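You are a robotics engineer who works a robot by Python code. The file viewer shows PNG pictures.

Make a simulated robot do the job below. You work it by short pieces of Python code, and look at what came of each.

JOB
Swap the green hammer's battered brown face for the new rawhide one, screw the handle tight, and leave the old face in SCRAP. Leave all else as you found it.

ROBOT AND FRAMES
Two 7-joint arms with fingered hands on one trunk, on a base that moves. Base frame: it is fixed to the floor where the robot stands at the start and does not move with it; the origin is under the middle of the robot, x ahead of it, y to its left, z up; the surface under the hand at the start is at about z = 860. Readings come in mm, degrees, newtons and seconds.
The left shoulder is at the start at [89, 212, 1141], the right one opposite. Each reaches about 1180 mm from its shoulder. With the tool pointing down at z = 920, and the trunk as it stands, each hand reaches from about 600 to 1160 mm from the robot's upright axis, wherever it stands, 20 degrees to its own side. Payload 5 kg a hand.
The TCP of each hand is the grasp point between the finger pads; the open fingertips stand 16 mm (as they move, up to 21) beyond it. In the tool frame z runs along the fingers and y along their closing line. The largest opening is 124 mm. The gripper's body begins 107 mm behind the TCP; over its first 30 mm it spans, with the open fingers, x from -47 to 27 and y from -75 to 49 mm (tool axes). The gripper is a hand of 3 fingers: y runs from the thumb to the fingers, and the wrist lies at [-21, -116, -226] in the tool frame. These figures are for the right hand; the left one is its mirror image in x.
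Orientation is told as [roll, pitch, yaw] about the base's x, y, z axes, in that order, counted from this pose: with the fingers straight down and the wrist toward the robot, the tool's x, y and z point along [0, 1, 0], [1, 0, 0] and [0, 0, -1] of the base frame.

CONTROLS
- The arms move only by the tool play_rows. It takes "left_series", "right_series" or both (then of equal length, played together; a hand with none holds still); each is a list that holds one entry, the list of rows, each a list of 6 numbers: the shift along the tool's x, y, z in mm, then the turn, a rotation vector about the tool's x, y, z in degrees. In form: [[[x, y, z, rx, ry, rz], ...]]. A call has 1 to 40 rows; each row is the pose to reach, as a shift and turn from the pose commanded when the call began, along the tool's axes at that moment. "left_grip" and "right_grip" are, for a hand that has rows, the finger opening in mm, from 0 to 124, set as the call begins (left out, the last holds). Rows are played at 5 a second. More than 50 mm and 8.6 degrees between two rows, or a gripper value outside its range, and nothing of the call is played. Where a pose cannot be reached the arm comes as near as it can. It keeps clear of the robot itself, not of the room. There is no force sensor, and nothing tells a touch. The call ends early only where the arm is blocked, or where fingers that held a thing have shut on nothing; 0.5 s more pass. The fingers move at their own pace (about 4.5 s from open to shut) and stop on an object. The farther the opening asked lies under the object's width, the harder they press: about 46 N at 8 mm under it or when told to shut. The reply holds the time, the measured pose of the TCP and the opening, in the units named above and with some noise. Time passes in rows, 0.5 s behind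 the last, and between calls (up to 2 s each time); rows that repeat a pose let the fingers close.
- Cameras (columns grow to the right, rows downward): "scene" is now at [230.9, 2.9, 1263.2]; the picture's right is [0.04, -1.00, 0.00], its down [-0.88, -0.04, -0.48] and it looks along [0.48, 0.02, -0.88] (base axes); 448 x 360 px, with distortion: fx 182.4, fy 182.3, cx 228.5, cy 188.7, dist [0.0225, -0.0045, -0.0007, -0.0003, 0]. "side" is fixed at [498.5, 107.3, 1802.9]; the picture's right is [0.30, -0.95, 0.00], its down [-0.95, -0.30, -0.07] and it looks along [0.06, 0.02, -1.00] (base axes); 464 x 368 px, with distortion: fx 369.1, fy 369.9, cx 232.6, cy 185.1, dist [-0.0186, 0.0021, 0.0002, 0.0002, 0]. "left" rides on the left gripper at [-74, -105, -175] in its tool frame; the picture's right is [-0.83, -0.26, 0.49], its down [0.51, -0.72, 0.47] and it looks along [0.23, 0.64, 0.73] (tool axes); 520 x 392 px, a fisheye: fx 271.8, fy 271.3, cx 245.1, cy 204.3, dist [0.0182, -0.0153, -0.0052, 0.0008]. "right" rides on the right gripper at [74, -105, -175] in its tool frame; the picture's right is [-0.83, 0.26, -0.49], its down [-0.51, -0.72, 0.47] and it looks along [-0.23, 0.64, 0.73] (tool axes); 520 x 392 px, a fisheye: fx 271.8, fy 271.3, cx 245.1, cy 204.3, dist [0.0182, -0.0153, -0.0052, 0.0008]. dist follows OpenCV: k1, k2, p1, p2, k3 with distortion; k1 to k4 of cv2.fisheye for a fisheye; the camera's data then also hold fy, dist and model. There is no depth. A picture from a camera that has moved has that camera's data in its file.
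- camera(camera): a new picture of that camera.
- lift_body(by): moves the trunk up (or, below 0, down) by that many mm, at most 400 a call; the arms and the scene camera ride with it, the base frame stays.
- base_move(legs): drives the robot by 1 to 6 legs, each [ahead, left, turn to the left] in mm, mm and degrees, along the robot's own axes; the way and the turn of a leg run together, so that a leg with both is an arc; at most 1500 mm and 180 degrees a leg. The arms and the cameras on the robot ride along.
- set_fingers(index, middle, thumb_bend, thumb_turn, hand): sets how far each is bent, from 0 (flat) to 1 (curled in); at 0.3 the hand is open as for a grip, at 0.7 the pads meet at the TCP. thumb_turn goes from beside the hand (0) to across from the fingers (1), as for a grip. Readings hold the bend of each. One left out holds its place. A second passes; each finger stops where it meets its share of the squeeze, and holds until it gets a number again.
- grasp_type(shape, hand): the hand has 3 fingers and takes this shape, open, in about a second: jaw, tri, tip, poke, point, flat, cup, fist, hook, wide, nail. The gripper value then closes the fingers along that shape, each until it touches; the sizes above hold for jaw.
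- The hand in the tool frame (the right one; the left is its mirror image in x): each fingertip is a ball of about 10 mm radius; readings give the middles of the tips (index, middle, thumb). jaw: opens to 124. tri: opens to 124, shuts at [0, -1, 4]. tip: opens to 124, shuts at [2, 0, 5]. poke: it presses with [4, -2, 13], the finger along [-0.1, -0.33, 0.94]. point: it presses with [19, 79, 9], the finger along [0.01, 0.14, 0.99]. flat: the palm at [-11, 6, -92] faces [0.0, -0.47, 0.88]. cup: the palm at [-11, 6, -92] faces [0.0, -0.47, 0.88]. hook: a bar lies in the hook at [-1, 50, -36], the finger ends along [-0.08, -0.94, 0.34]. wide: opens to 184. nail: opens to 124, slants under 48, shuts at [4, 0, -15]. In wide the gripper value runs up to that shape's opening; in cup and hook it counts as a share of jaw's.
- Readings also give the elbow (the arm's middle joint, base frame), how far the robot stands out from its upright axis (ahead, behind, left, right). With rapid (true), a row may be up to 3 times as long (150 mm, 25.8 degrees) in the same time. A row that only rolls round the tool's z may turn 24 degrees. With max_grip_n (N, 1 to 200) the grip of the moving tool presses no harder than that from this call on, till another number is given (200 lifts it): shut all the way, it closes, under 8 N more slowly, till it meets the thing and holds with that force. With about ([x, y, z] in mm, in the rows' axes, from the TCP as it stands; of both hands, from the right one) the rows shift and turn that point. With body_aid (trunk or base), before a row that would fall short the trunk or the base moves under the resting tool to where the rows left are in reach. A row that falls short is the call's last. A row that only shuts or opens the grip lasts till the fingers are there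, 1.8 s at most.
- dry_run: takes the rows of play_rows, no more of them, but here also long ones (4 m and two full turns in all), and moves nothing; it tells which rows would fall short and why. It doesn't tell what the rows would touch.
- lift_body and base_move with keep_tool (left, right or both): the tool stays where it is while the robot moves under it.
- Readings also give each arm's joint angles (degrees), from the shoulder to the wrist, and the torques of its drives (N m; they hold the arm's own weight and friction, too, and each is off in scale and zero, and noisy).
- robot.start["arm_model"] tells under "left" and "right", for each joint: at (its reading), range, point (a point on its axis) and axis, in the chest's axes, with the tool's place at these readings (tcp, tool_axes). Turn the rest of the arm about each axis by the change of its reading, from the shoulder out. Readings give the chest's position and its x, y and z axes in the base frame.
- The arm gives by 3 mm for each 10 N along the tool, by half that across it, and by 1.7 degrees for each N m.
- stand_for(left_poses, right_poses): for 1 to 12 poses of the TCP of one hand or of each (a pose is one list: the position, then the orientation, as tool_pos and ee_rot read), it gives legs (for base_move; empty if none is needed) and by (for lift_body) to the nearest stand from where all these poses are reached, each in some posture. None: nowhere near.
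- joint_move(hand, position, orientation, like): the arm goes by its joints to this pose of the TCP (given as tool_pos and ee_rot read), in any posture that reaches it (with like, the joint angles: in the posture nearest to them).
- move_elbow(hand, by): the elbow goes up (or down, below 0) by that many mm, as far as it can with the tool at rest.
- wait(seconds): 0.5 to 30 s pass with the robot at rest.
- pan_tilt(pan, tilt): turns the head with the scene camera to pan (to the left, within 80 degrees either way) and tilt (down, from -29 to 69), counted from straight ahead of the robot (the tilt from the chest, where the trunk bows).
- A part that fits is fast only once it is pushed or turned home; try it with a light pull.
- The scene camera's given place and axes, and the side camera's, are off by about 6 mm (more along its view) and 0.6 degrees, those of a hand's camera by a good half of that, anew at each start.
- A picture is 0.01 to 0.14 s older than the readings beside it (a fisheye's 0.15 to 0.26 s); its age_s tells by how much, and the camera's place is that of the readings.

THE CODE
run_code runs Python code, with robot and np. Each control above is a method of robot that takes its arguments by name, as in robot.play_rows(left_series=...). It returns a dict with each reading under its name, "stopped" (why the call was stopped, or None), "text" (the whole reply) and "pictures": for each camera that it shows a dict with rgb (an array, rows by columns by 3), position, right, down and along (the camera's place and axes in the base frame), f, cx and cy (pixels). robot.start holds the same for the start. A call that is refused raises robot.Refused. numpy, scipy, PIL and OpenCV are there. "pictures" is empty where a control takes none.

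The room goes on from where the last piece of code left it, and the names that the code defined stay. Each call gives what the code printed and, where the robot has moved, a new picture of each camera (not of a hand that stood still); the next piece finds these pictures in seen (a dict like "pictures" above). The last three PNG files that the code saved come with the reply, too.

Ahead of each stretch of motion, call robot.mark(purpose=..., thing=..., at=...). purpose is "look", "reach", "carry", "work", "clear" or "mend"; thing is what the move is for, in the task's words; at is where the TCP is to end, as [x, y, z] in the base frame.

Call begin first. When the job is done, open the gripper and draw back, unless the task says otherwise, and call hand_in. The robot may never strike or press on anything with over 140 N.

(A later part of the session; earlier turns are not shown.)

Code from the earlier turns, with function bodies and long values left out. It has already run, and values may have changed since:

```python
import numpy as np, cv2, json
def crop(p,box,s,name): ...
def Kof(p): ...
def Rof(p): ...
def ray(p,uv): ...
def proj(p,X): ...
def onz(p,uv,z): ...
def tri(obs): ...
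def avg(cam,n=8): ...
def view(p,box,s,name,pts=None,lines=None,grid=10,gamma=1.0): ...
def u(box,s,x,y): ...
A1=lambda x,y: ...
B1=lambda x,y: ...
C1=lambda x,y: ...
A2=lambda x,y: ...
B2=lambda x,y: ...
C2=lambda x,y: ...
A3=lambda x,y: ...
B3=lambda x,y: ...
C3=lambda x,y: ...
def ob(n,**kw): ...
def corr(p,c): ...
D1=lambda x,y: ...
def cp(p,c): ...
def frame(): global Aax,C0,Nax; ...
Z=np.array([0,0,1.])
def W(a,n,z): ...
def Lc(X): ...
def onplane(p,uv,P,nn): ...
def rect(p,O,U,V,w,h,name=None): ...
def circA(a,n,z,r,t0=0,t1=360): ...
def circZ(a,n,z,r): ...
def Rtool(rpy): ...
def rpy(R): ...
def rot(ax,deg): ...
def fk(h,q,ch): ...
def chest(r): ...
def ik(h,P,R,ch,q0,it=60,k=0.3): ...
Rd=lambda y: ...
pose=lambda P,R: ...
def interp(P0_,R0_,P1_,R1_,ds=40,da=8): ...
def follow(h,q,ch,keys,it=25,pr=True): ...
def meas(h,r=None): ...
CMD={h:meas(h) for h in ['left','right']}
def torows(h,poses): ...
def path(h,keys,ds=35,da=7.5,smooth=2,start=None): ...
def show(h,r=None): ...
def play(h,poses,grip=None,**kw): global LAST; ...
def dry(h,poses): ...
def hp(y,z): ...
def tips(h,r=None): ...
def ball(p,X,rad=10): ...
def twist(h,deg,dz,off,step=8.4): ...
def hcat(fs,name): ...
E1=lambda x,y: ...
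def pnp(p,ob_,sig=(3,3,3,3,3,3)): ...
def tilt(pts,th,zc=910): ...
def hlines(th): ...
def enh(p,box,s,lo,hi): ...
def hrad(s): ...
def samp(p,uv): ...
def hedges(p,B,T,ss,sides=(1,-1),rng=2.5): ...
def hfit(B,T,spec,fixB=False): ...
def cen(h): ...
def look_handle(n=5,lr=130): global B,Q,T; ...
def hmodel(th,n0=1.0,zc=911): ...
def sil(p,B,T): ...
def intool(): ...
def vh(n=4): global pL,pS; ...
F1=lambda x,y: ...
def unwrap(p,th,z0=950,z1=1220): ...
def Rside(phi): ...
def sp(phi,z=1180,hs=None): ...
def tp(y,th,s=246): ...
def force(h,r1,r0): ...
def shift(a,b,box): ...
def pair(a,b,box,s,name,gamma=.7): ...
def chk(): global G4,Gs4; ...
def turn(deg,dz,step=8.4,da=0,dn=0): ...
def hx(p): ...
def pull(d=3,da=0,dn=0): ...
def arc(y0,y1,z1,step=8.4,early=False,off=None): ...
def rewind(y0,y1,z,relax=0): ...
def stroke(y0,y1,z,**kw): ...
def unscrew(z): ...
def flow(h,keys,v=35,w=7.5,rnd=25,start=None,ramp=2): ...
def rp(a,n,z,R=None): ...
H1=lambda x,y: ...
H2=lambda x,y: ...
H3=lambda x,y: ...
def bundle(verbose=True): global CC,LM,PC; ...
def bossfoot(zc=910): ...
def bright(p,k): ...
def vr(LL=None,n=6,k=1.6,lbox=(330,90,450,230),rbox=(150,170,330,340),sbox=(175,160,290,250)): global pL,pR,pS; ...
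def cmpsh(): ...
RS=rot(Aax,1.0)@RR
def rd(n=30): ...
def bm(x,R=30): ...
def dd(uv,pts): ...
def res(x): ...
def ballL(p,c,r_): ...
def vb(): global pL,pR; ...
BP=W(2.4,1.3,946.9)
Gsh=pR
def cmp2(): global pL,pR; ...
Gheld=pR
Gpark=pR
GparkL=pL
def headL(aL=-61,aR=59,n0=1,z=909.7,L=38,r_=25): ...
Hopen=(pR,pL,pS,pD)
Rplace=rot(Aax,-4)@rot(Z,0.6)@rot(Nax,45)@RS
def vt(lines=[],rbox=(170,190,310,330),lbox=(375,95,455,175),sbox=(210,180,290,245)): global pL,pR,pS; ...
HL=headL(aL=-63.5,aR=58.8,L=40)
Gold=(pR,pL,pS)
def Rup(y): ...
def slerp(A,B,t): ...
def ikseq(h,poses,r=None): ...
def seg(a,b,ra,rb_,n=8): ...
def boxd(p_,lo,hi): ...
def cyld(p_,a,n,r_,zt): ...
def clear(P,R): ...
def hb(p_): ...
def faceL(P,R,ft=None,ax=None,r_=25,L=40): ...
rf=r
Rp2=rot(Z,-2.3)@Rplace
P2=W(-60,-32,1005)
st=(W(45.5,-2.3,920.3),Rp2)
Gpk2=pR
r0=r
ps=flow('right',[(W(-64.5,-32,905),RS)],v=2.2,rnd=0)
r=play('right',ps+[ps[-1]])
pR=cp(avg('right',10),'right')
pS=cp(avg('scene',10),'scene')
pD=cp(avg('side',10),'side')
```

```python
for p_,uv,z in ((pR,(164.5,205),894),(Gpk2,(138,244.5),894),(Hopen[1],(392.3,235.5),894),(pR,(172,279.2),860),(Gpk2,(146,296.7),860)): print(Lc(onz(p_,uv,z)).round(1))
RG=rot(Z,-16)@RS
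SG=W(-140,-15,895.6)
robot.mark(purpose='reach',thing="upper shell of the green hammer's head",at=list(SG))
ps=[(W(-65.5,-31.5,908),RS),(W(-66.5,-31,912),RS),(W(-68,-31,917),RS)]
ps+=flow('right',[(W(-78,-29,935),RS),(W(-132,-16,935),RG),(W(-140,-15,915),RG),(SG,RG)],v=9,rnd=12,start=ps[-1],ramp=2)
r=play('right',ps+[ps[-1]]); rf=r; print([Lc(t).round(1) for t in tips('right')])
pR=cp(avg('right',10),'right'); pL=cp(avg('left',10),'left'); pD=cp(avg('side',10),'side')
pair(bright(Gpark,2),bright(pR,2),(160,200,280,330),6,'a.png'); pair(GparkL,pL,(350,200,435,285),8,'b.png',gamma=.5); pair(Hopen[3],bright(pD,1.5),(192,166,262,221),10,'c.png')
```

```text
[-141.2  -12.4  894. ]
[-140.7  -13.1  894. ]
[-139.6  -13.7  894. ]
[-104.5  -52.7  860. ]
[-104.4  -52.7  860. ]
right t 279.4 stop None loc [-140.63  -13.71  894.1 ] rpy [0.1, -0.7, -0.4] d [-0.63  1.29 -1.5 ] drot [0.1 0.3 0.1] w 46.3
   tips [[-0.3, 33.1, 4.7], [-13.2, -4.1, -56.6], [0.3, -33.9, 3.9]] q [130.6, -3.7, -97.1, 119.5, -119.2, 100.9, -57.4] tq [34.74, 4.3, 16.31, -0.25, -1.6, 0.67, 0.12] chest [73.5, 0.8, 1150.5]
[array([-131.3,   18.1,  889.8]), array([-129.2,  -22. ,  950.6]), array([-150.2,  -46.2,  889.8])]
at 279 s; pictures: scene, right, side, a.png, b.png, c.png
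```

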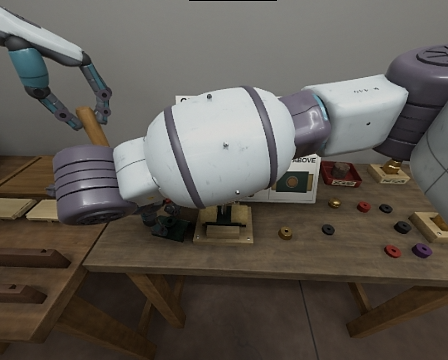

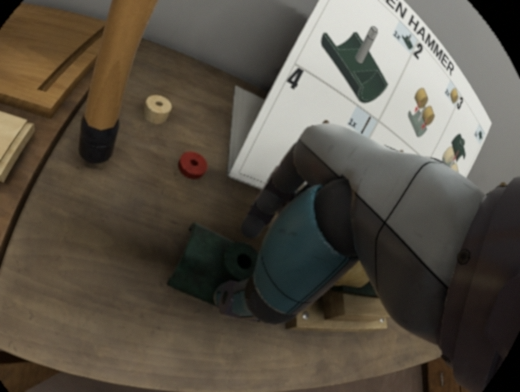

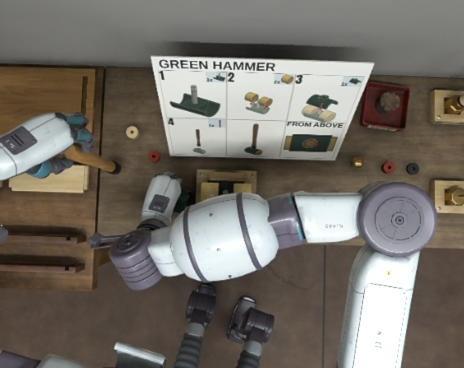

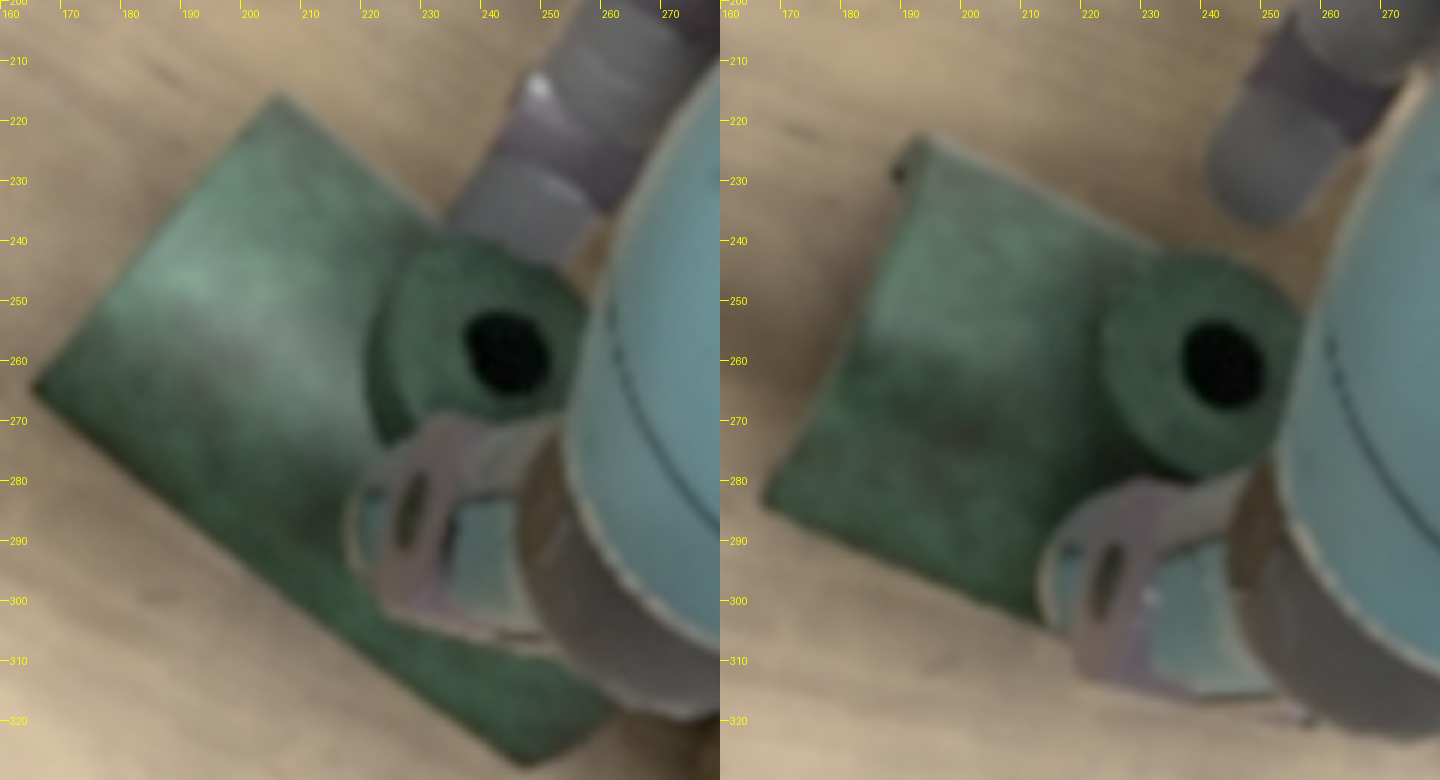

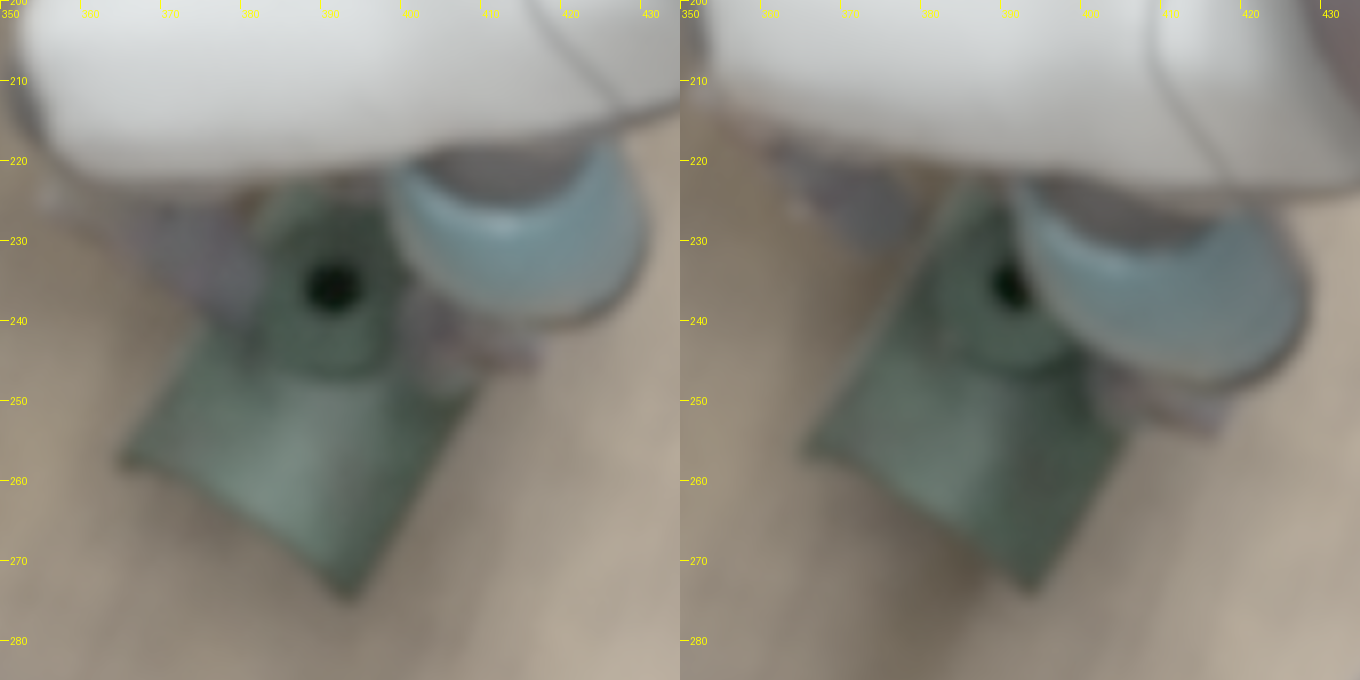

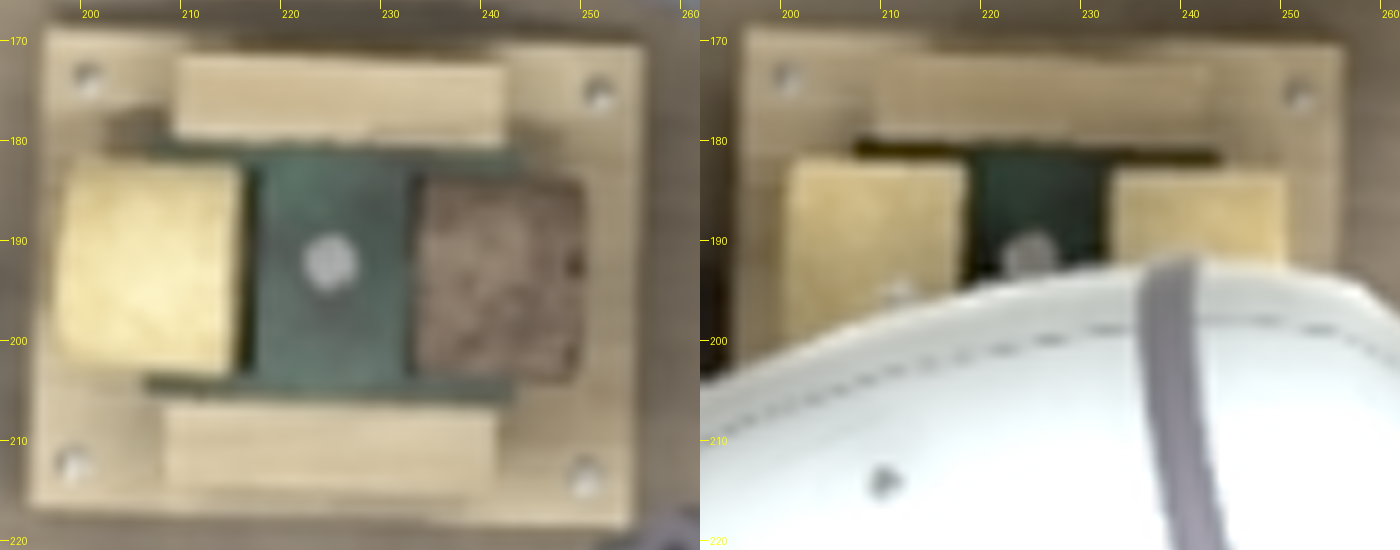

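```python
SG=W(-139.6,-15.6,895.2)
r=play('right',[(SG,RG)]*9,grip=18,max_grip_n=30); rb=r; force('right',r,rf)
G0=cp(avg('right',8),'right')
robot.mark(purpose='carry',thing="upper shell of the green hammer's head",at=list(BP))
ps=flow('right',[(SG+Z*30,RG)],v=6,rnd=0,ramp=3)
r=play('right',ps+[ps[-1]]); force('right',r,rf)
pR=cp(avg('right',10),'right')
pair(bright(G0,2),bright(pR,2),(150,200,280,330),5.5,'a.png'); pair(bright(Gsh,2),bright(pR,2),(150,200,280,330),5.5,'b.png')
```

```text
right t 282.0 stop None loc [-140.27  -13.92  895.7 ] rpy [0.1, -0.9, -0.3] d [-0.67  1.68  0.5 ] drot [0.1 0.1 0.2] w 24.9
   tips [[2.9, 19.5, 4.2], [-13.0, -1.8, -71.6], [-0.4, -21.1, 3.1]] q [130.7, -3.7, -97.1, 119.6, -119.2, 100.9, -57.3] tq [34.27, 5.14, 14.9, -0.83, -1.1, 1.01, 0.14] chest [73.3, 1.0, 1150.5]
dtq [-0.47  0.84 -1.41 -0.58  0.5   0.34  0.02] F(a,n,z) by hand [ 1.7  -0.09 -2.4 ] Mz(tool) 0.16
right t 283.3 stop stopped in row 6 (right hand): the held thing left the tool; the commanded pose is now the measured one loc [-141.36  -14.45  916.4 ] rpy [0.1, -0.9, -0.3] d [-1.76  1.15 -8.8 ] drot [0.1 0.1 0.2] w 15.5
   tips [[1.9, 17.7, 4.8], [-13.1, -4.4, -57.4], [0.7, -19.4, 3.8]] q [132.0, -3.4, -95.1, 119.7, -117.3, 101.7, -58.1] tq [35.45, 5.47, 17.2, 0.08, -1.38, 0.75, -0.01] chest [73.4, 0.7, 1150.6]
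time_s: 283.3
left_tool_pos: [506.1, 410.4, 1129.8]
left_ee_rot: [0.0, 0.1, -24.8]
left_width: 25.6
left_shape: jaw
left_bend: [0.62, 0.63, 0.62, 1.0]
left_fingertips: [[-8.5, 21.5, 5.4], [16.4, 22.0, 4.0], [0.6, -20.8, 2.4]]
left_joint angles: [145.4, 94.6, -78.5, 127.9, 102.4, -80.7, 11.9]
left_joint torques: [13.46, -11.58, 13.95, -5.55, 0.01, 1.62, 0.12]
left_elbow: [82.0, 691.6, 1146.4]
right_tool_pos: [475.2, 262.4, 916.4]
right_ee_rot: [0.1, -0.9, -0.3]
right_width: 15.5
right_shape: tip
right_bend: [0.63, 0.93, 0.65, 1.0]
right_fingertips: [[1.9, 17.7, 4.8], [-13.1, -4.4, -57.4], [0.7, -19.4, 3.8]]
right_joint angles: [132.0, -3.4, -95.1, 119.7, -117.3, 101.7, -58.1]
right_joint torques: [35.45, 5.47, 17.2, 0.08, -1.38, 0.75, -0.01]
right_elbow: [560.3, -146.0, 1206.4]
right joints allow a turn about the tool's z of: [80.0, -90.0]
trunk travel left (down, up): [-331.0, 232.0]
robot x, y, heading: [1.3, -1.1, 0.1]
stands out: [646.0, 288.0, 772.0, 281.0]
chest position: [73.4, 0.7, 1150.6]
chest axes: [[0.834, -0.0002, -0.5518], [0.0001, 1.0, -0.0001], [0.5518, 0.0001, 0.834]]
head pan, tilt: [17.9, 42.1]
stopped in row 6 (right hand): the held thing left the tool; the commanded pose is now the measured one
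dtq [ 0.71  1.17  0.89  0.33  0.22  0.08 -0.13] F(a,n,z) by hand [ 0.84 -1.45  1.79] Mz(tool) -0.10
at 283 s; pictures: scene, right, side, a.png, b.png
```

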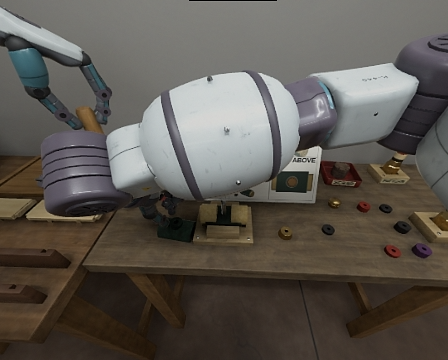

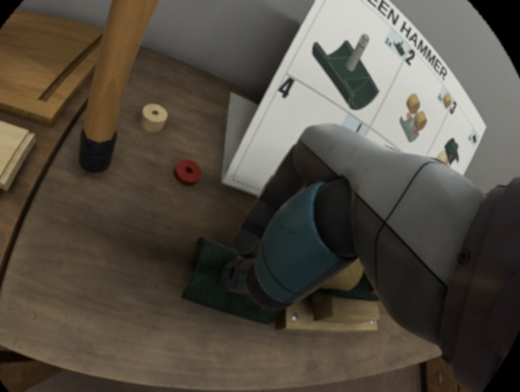

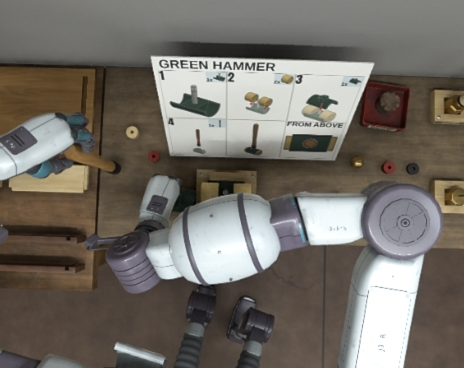

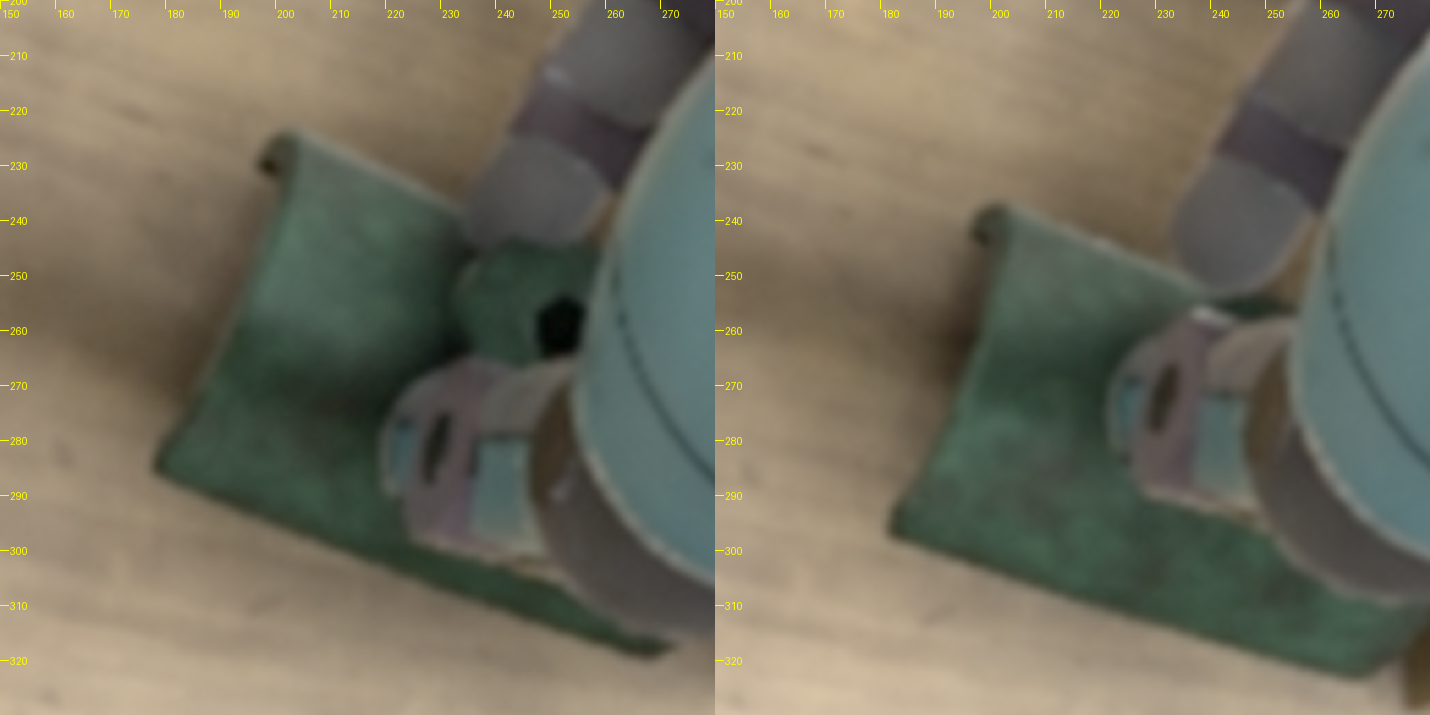

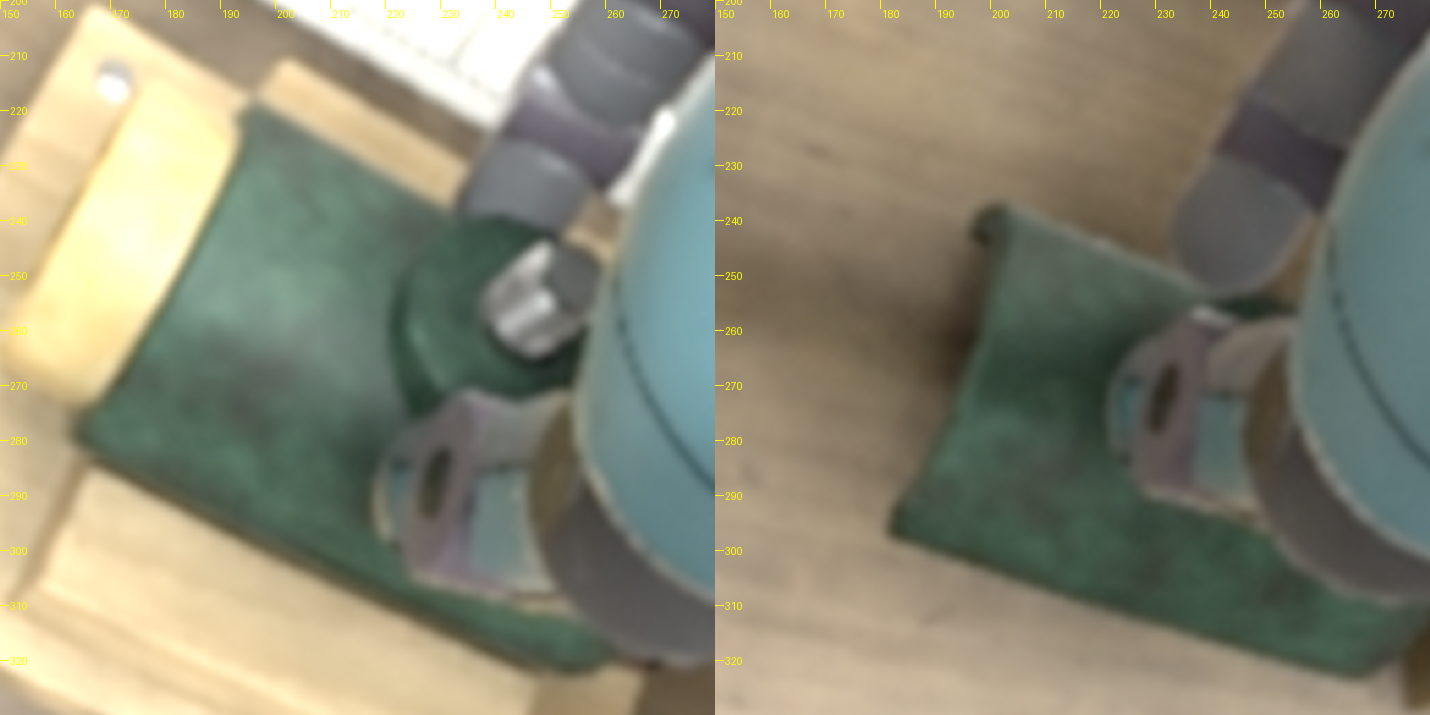

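```python
def shellL(a,n,z,yaw,R=29.3,hb=35.8,ze=0.0,L=44.6):
    Rz=rot(Z,yaw); c=W(a,n,z); t0=np.degrees(np.arcsin(ze/R))
    def T(X): return [c+Rz@(np.array(x)-W(0,0,0)) for x in X]
    e1=circA(-L,0,0,R,t0,180-t0); e2=circA(L,0,0,R,t0,180-t0)
    B=[W(16.9*np.cos(t),16.9*np.sin(t),np.sqrt(R*R-(16.9*np.sin(t))**2)) for t in np.linspace(0,2*np.pi,60)]
    ln=lambda p_,q_:[np.array(p_)+(np.array(q_)-np.array(p_))*t for t in np.linspace(0,1,20)]
    return [T(e1),T(e2),T(ln(e1[0],e2[0])),T(ln(e1[-1],e2[-1])),T(circZ(0,0,hb,16.9)),T(circZ(0,0,hb,6.5)),T(B)]
A_=Lc(onz(pR,(181.3,297.3),860)); B_=Lc(onz(pR,(267,323.5),860)); print(A_,B_,np.linalg.norm(A_-B_),np.degrees(np.arctan2(*(B_-A_)[1::-1])))
d=(B_-A_)/np.linalg.norm(B_-A_); C_=(A_+B_)/2+29.2*np.array([-d[1],d[0],0]); yw=np.degrees(np.arctan2(d[1],d[0])); print(C_)
pL=cp(avg('left',10),'left'); pS=cp(avg('scene',10),'scene')
SL=shellL(C_[0],C_[1],859,yw,ze=1)+[HL[-1]]
view(bright(pR,2),(160,210,310,345),7,'a.png',lines=SL,gamma=.7); view(pS,(140,195,220,255),12,'b.png',lines=SL,gamma=.5)
view(bright(Gpk2,1.5),(85,200,190,305),9,'c.png',lines=shellL(-141.3,-13.5,859,-12.8,ze=1),gamma=.7)
```

```text
[-172.11  -38.55  860.  ] [-82.43 -51.63 860.  ] 90.63115590612578 -8.30270097319119
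[-123.05  -16.2   860.  ]
at 283 s; pictures: a.png, b.png, c.png
```

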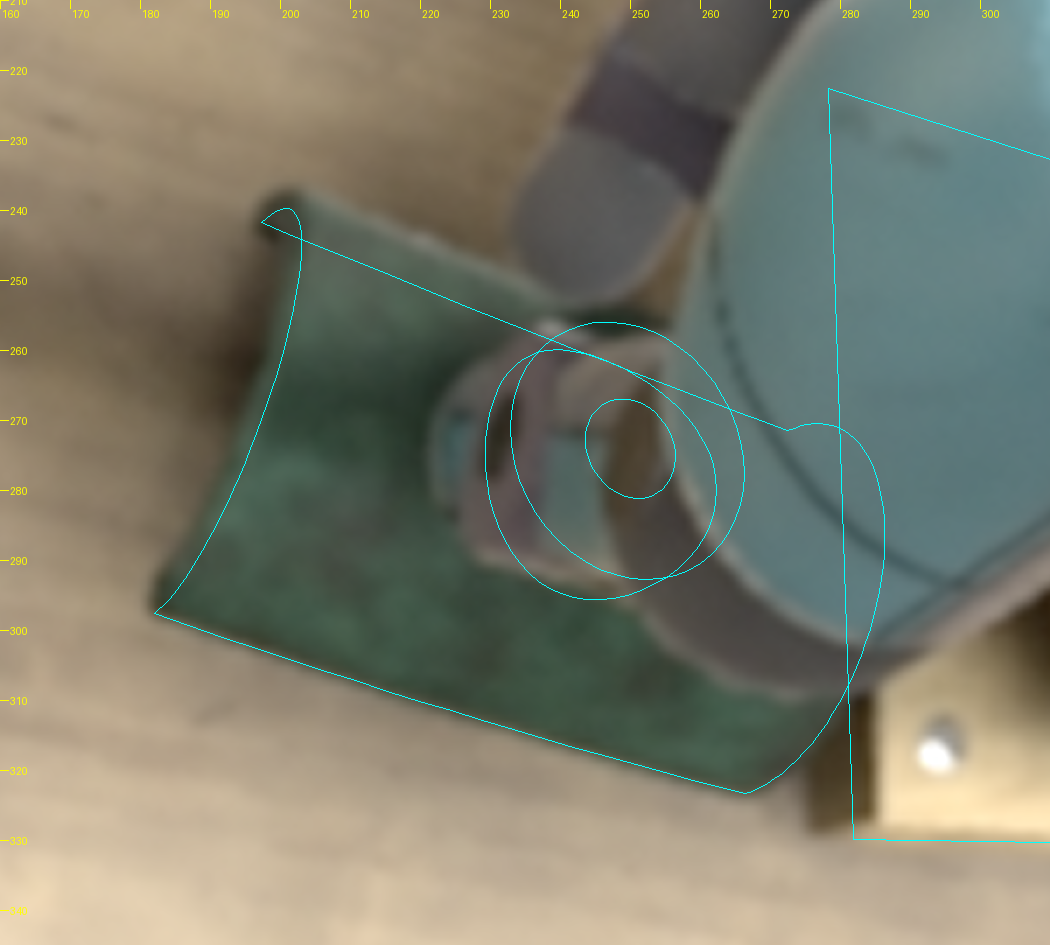

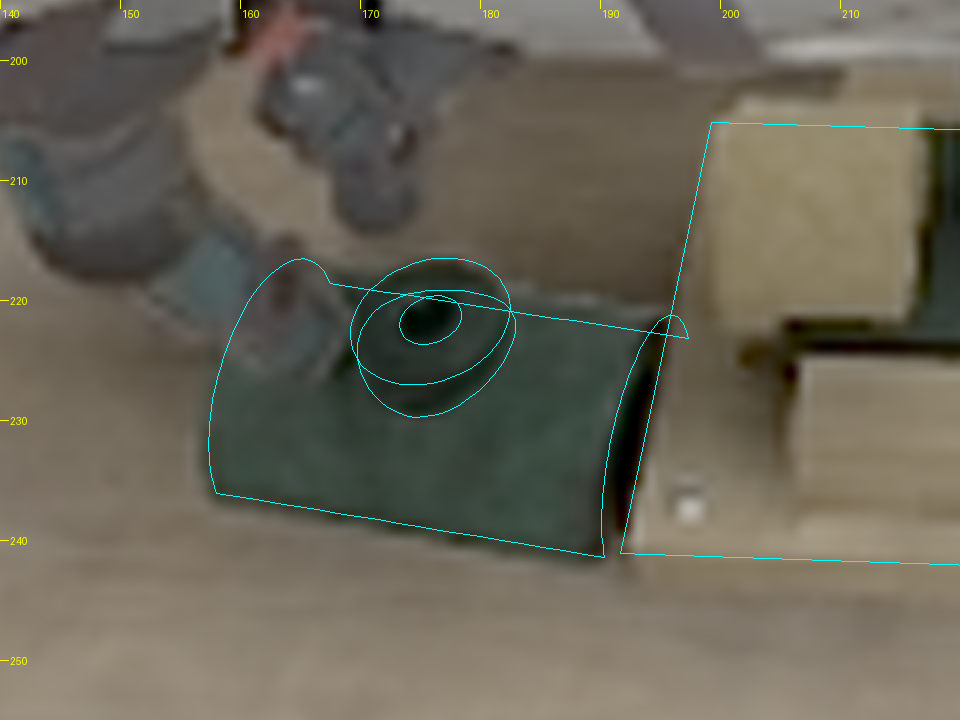

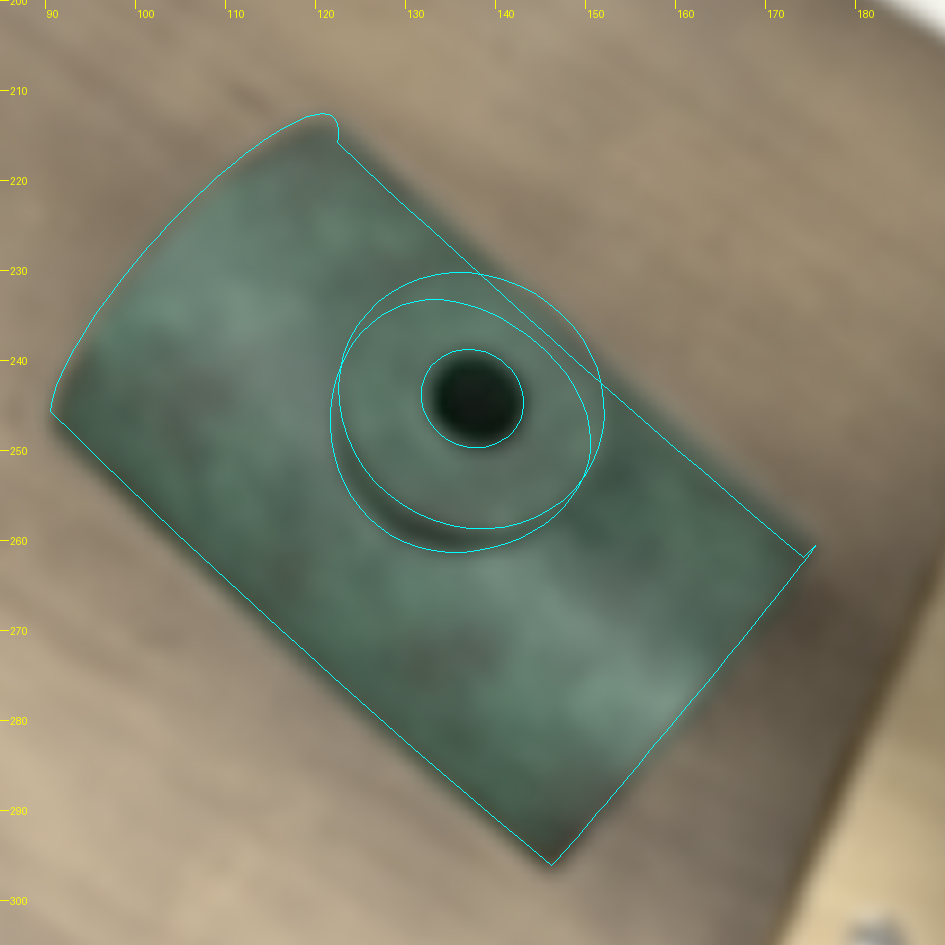

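```python
RG=rot(Z,-9.5)@RS
SG=W(-121.0,-17.8,896.0)
robot.mark(purpose='mend',thing="upper shell of the green hammer's head",at=list(SG))
ps=flow('right',[(SG+Z*20,RG),(SG,RG)],v=4,rnd=6)
r=play('right',ps+[ps[-1]],grip=42,max_grip_n=7); rf=r
def hole(p_,box=(232,246,258,274)):
    g=np.asarray(p_['rgb'],float).mean(2)[box[1]:box[3],box[0]:box[2]]; lo=np.percentile(g,3); hi=np.percentile(g,55)
    w=np.clip(((lo+hi)/2-g)/(hi-lo)*4+.5,0,1); from scipy.ndimage import label
    lb,n=label(w>.05); yy,xx=np.mgrid[box[1]:box[3],box[0]:box[2]]; k=np.argmax([w[lb==i].sum() for i in range(1,n+1)])+1; w=w*(lb==k)
    return np.array([(w*xx).sum(),(w*yy).sum()])/w.sum(),round(w.sum())
pR=cp(avg('right',10),'right'); print(hole(pR),hole(Gheld),hole(Gpark)); G0=pR
pair(bright(Gheld,2),bright(pR,2),(150,200,280,330),5.5,'a.png')
```

```text
right t 286.3 stop None loc [-119.71  -17.96  896.  ] rpy [0.0, -1.0, 5.8] d [ 1.29 -0.16  0.  ] drot [-0.  -0.  -0.2] w 39.5
   tips [[0.7, 30.0, 5.5], [-13.0, -4.2, -56.2], [0.5, -32.5, 4.1]] q [131.2, 0.2, -97.6, 123.5, -121.3, 97.3, -62.3] tq [34.54, 4.15, 17.06, -0.07, -1.43, 0.61, 0.07] chest [73.5, 0.7, 1150.5]
(array([240.05, 256.22]), 150) (array([244.1 , 258.34]), 185) (array([244.79, 259.21]), 171)
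at 286 s; pictures: scene, right, side, a.png
```

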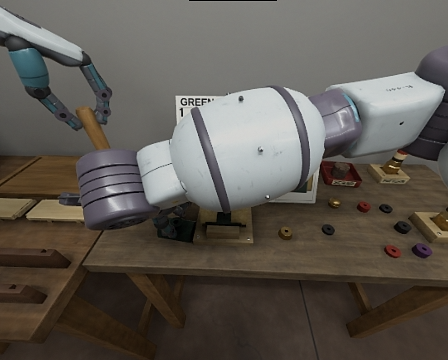

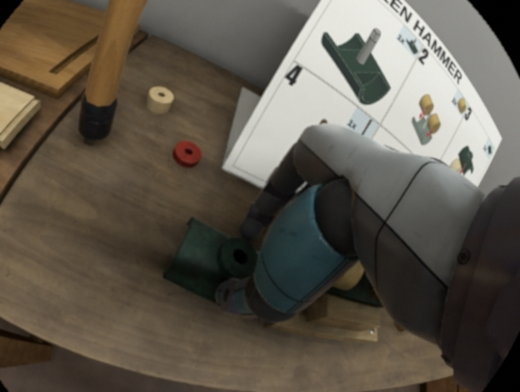

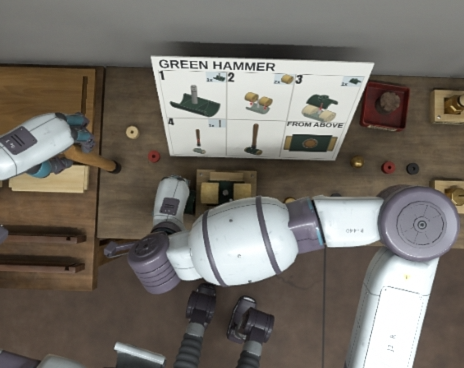

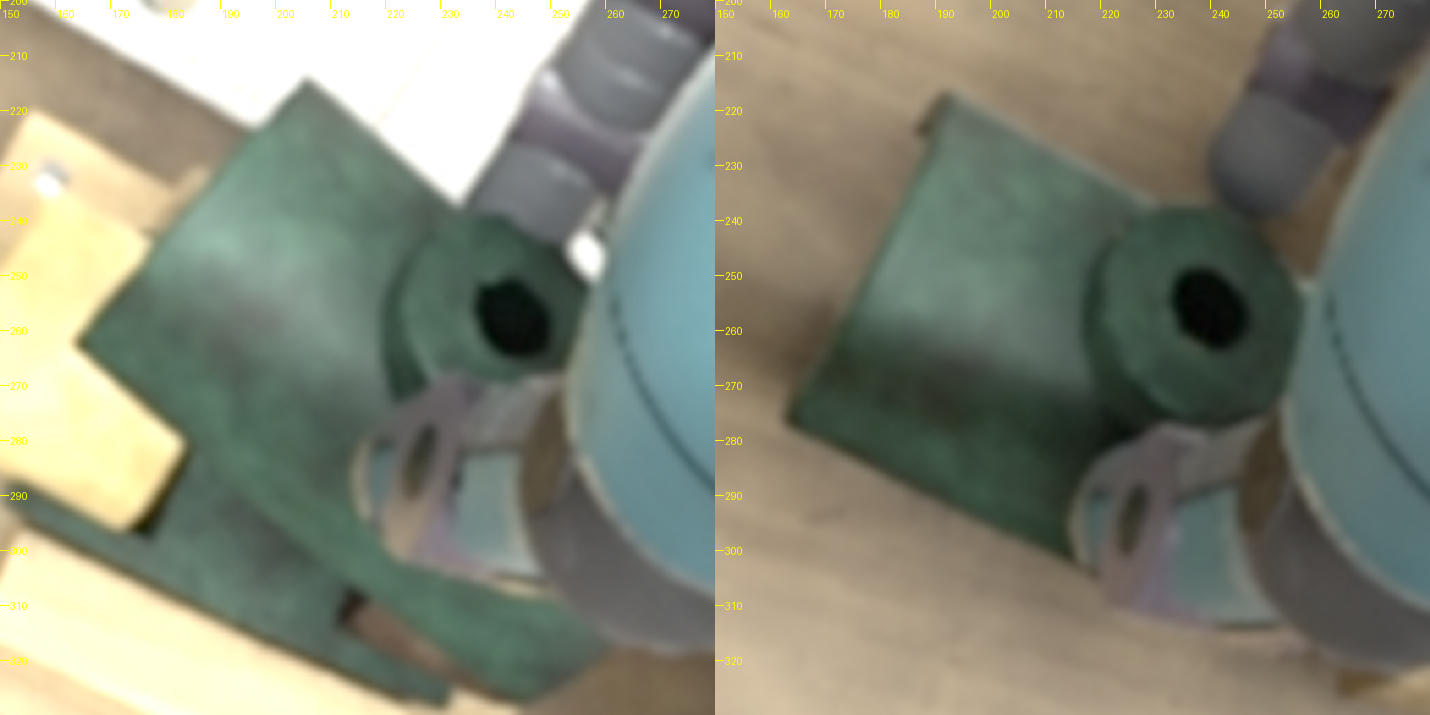

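```python
SG=SG+RG[:,0]*1.9-Z*0.5
r=play('right',[(SG,RG)]*10,grip=22,max_grip_n=7); force('right',r,rf)
pR=cp(avg('right',10),'right'); print(hole(pR)); G1=pR
pair(bright(G0,2),bright(pR,2),(150,200,280,330),5.5,'a.png')
```

```text
right t 288.8 stop None loc [-122.02  -17.32  895.8 ] rpy [0.0, -1.1, 5.8] d [0.85 0.17 0.3 ] drot [ 0.01 -0.1  -0.2 ] w 30.4
   tips [[2.4, 23.0, 5.8], [-12.6, -3.7, -68.3], [-0.3, -27.4, 4.1]] q [131.2, 0.1, -97.6, 123.3, -121.4, 97.3, -62.4] tq [35.78, 5.7, 16.45, -0.94, -1.93, 0.61, 0.12] chest [73.4, 0.7, 1150.5]
dtq [ 1.24  1.55 -0.61 -0.87 -0.5   0.    0.05] F(a,n,z) by hand [-0.42  2.81 -1.11] Mz(tool) -0.03
(array([241.66, 257.22]), 176)
at 289 s; pictures: scene, right, side, a.png
```

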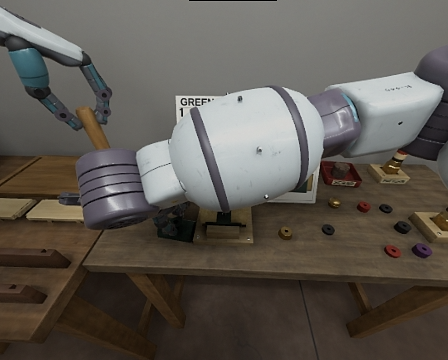

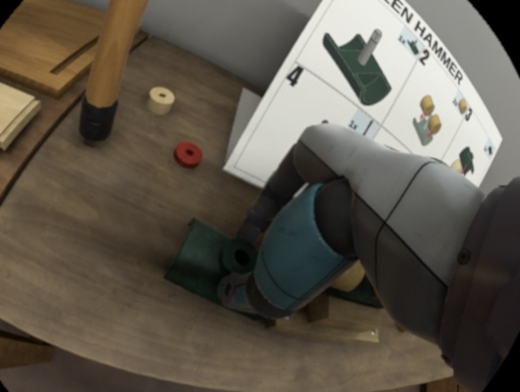

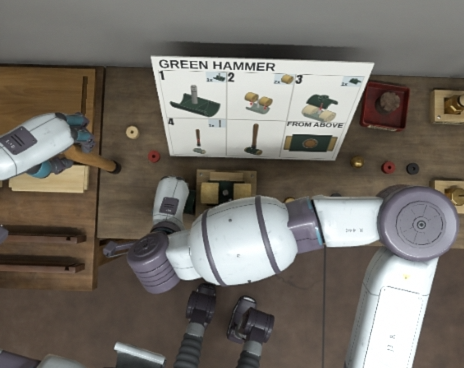

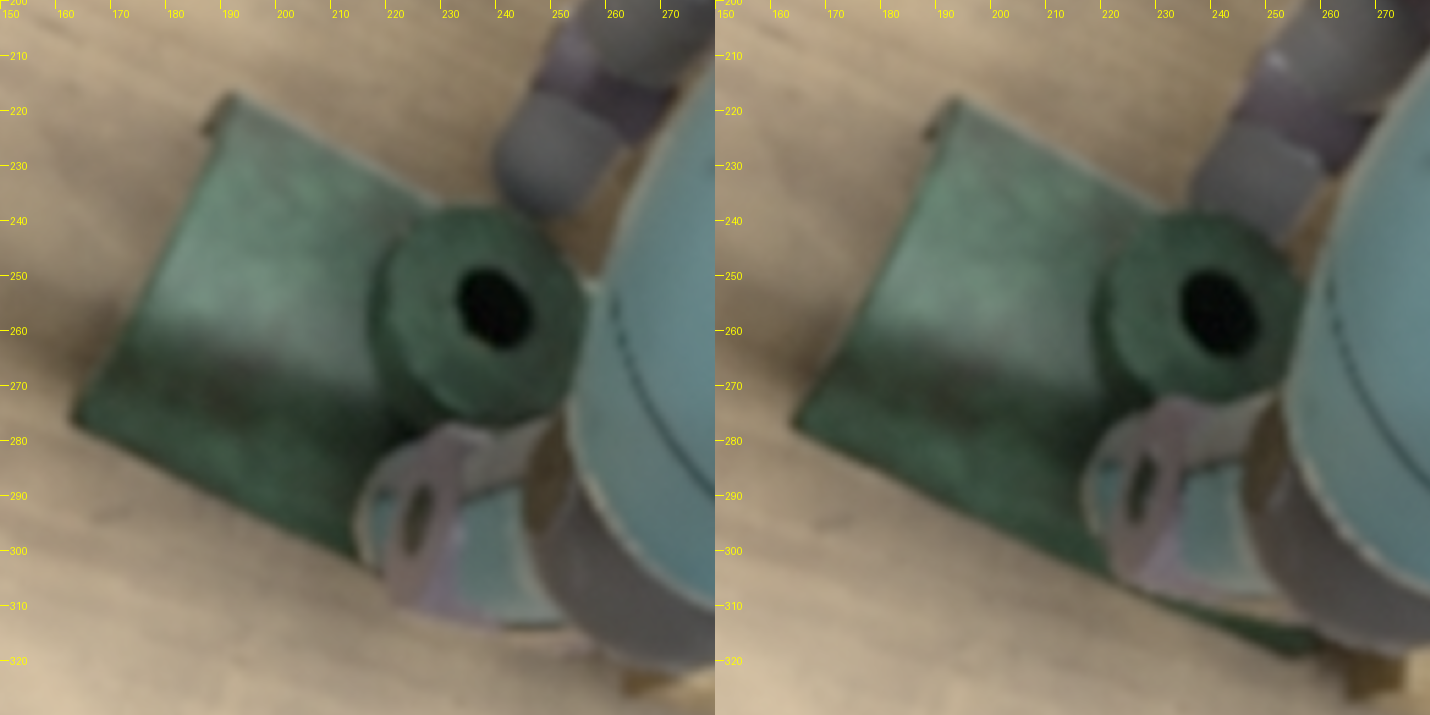

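```python
robot.mark(purpose='carry',thing="upper shell of the green hammer's head",at=list(BP))
r=play('right',[(SG,RG)]*4+[(SG+Z*d-Aax*d*.15,RG) for d in (1,2.5,4,6,8,8)],grip=20,max_grip_n=16); force('right',r,rf)
pR=cp(avg('right',10),'right'); print(hole(pR)); G2=pR
pair(bright(G1,2),bright(pR,2),(150,200,280,330),5.5,'a.png')
```

```text
right t 291.2 stop None loc [-122.47  -15.95  904.1 ] rpy [0.0, -1.0, 5.8] d [1.6  1.54 0.6 ] drot [-0.  -0.  -0.2] w 27.1
   tips [[2.1, 22.3, 4.8], [-11.1, -3.0, -71.3], [-0.4, -24.9, 4.1]] q [131.7, 0.1, -96.9, 123.2, -120.6, 97.5, -62.7] tq [36.82, 4.79, 20.28, -0.9, -2.33, 0.74, 0.05] chest [73.9, 0.9, 1150.5]
dtq [ 2.28  0.64  3.22 -0.83 -0.9   0.13 -0.02] F(a,n,z) by hand [-0.33  0.74  6.23] Mz(tool) -0.16
(array([239.22, 256.52]), 163)
at 291 s; pictures: scene, right, side, a.png
```

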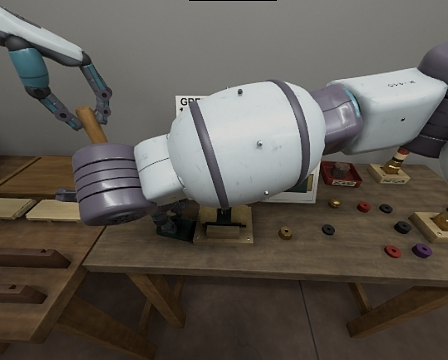

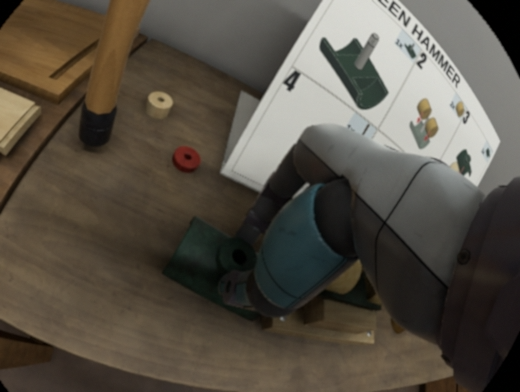

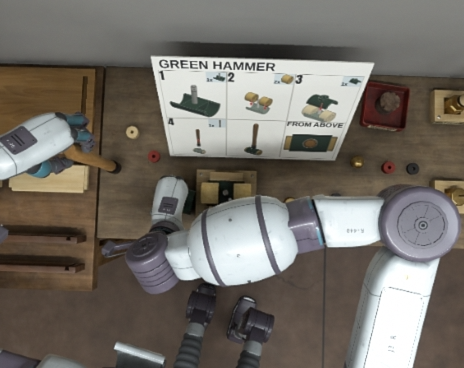

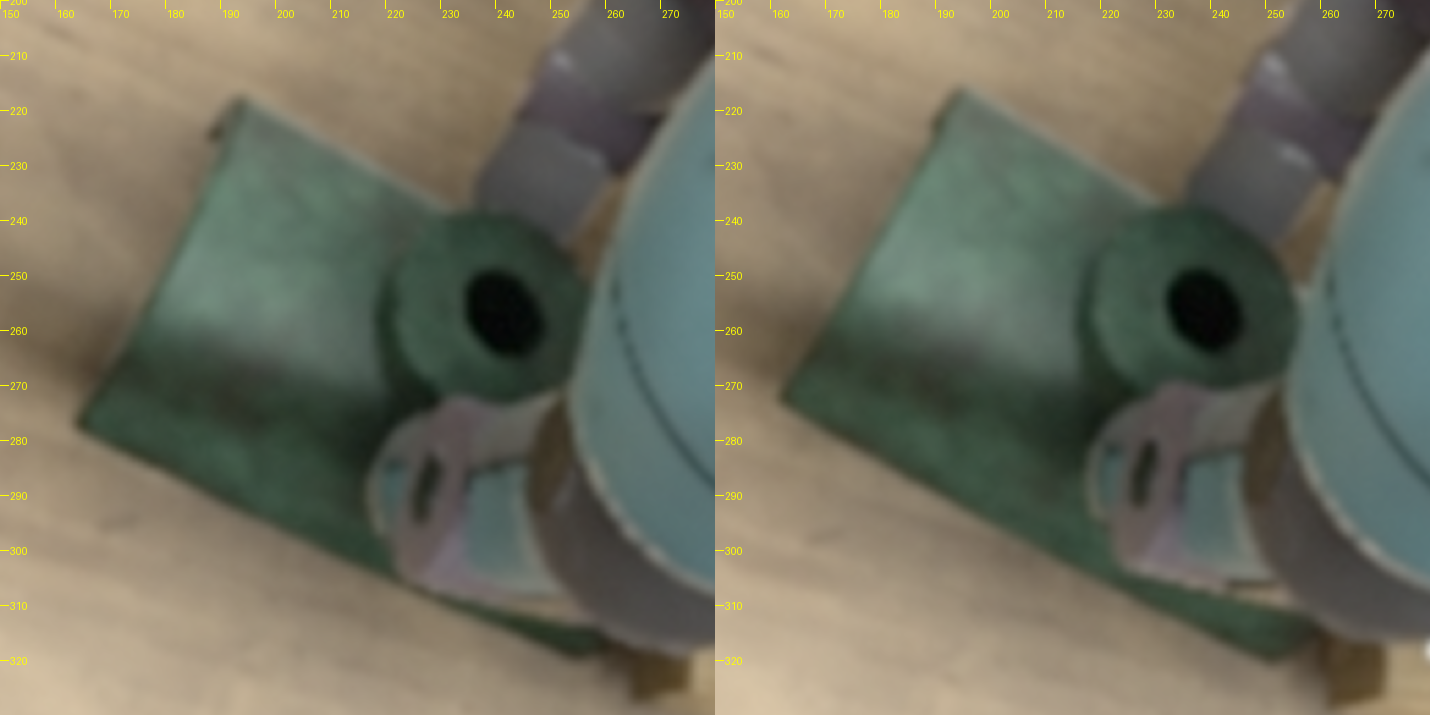

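```python
r=play('right',[(SG+Z*d-Aax*1.5,RG) for d in (9,10,11,12,12)])
pR=cp(avg('right',10),'right'); print(hole(pR),shift(G2,pR,(228,244,250,268)),shift(G2,pR,(160,262,172,278))); G3_=pR
pair(bright(G2,2),bright(pR,2),(150,200,280,330),5.5,'a.png')
```

```text
right t 292.3 stop None loc [-122.41  -16.48  908.1 ] rpy [0.0, -1.0, 5.8] d [1.96 1.   0.6 ] drot [-0.  -0.  -0.2] w 27.1
   tips [[2.1, 22.3, 4.8], [-11.1, -3.0, -71.3], [-0.4, -24.9, 4.1]] q [131.9, 0.0, -96.4, 123.1, -120.1, 97.7, -62.8] tq [37.56, 5.25, 19.93, -1.11, -2.37, 0.63, 0.15] chest [73.8, 0.9, 1150.5]
(array([239.21, 256.35]), 168) [-0.13 -0.13] [-0.33 -0.35]
at 292 s; pictures: scene, right, side, a.png
```

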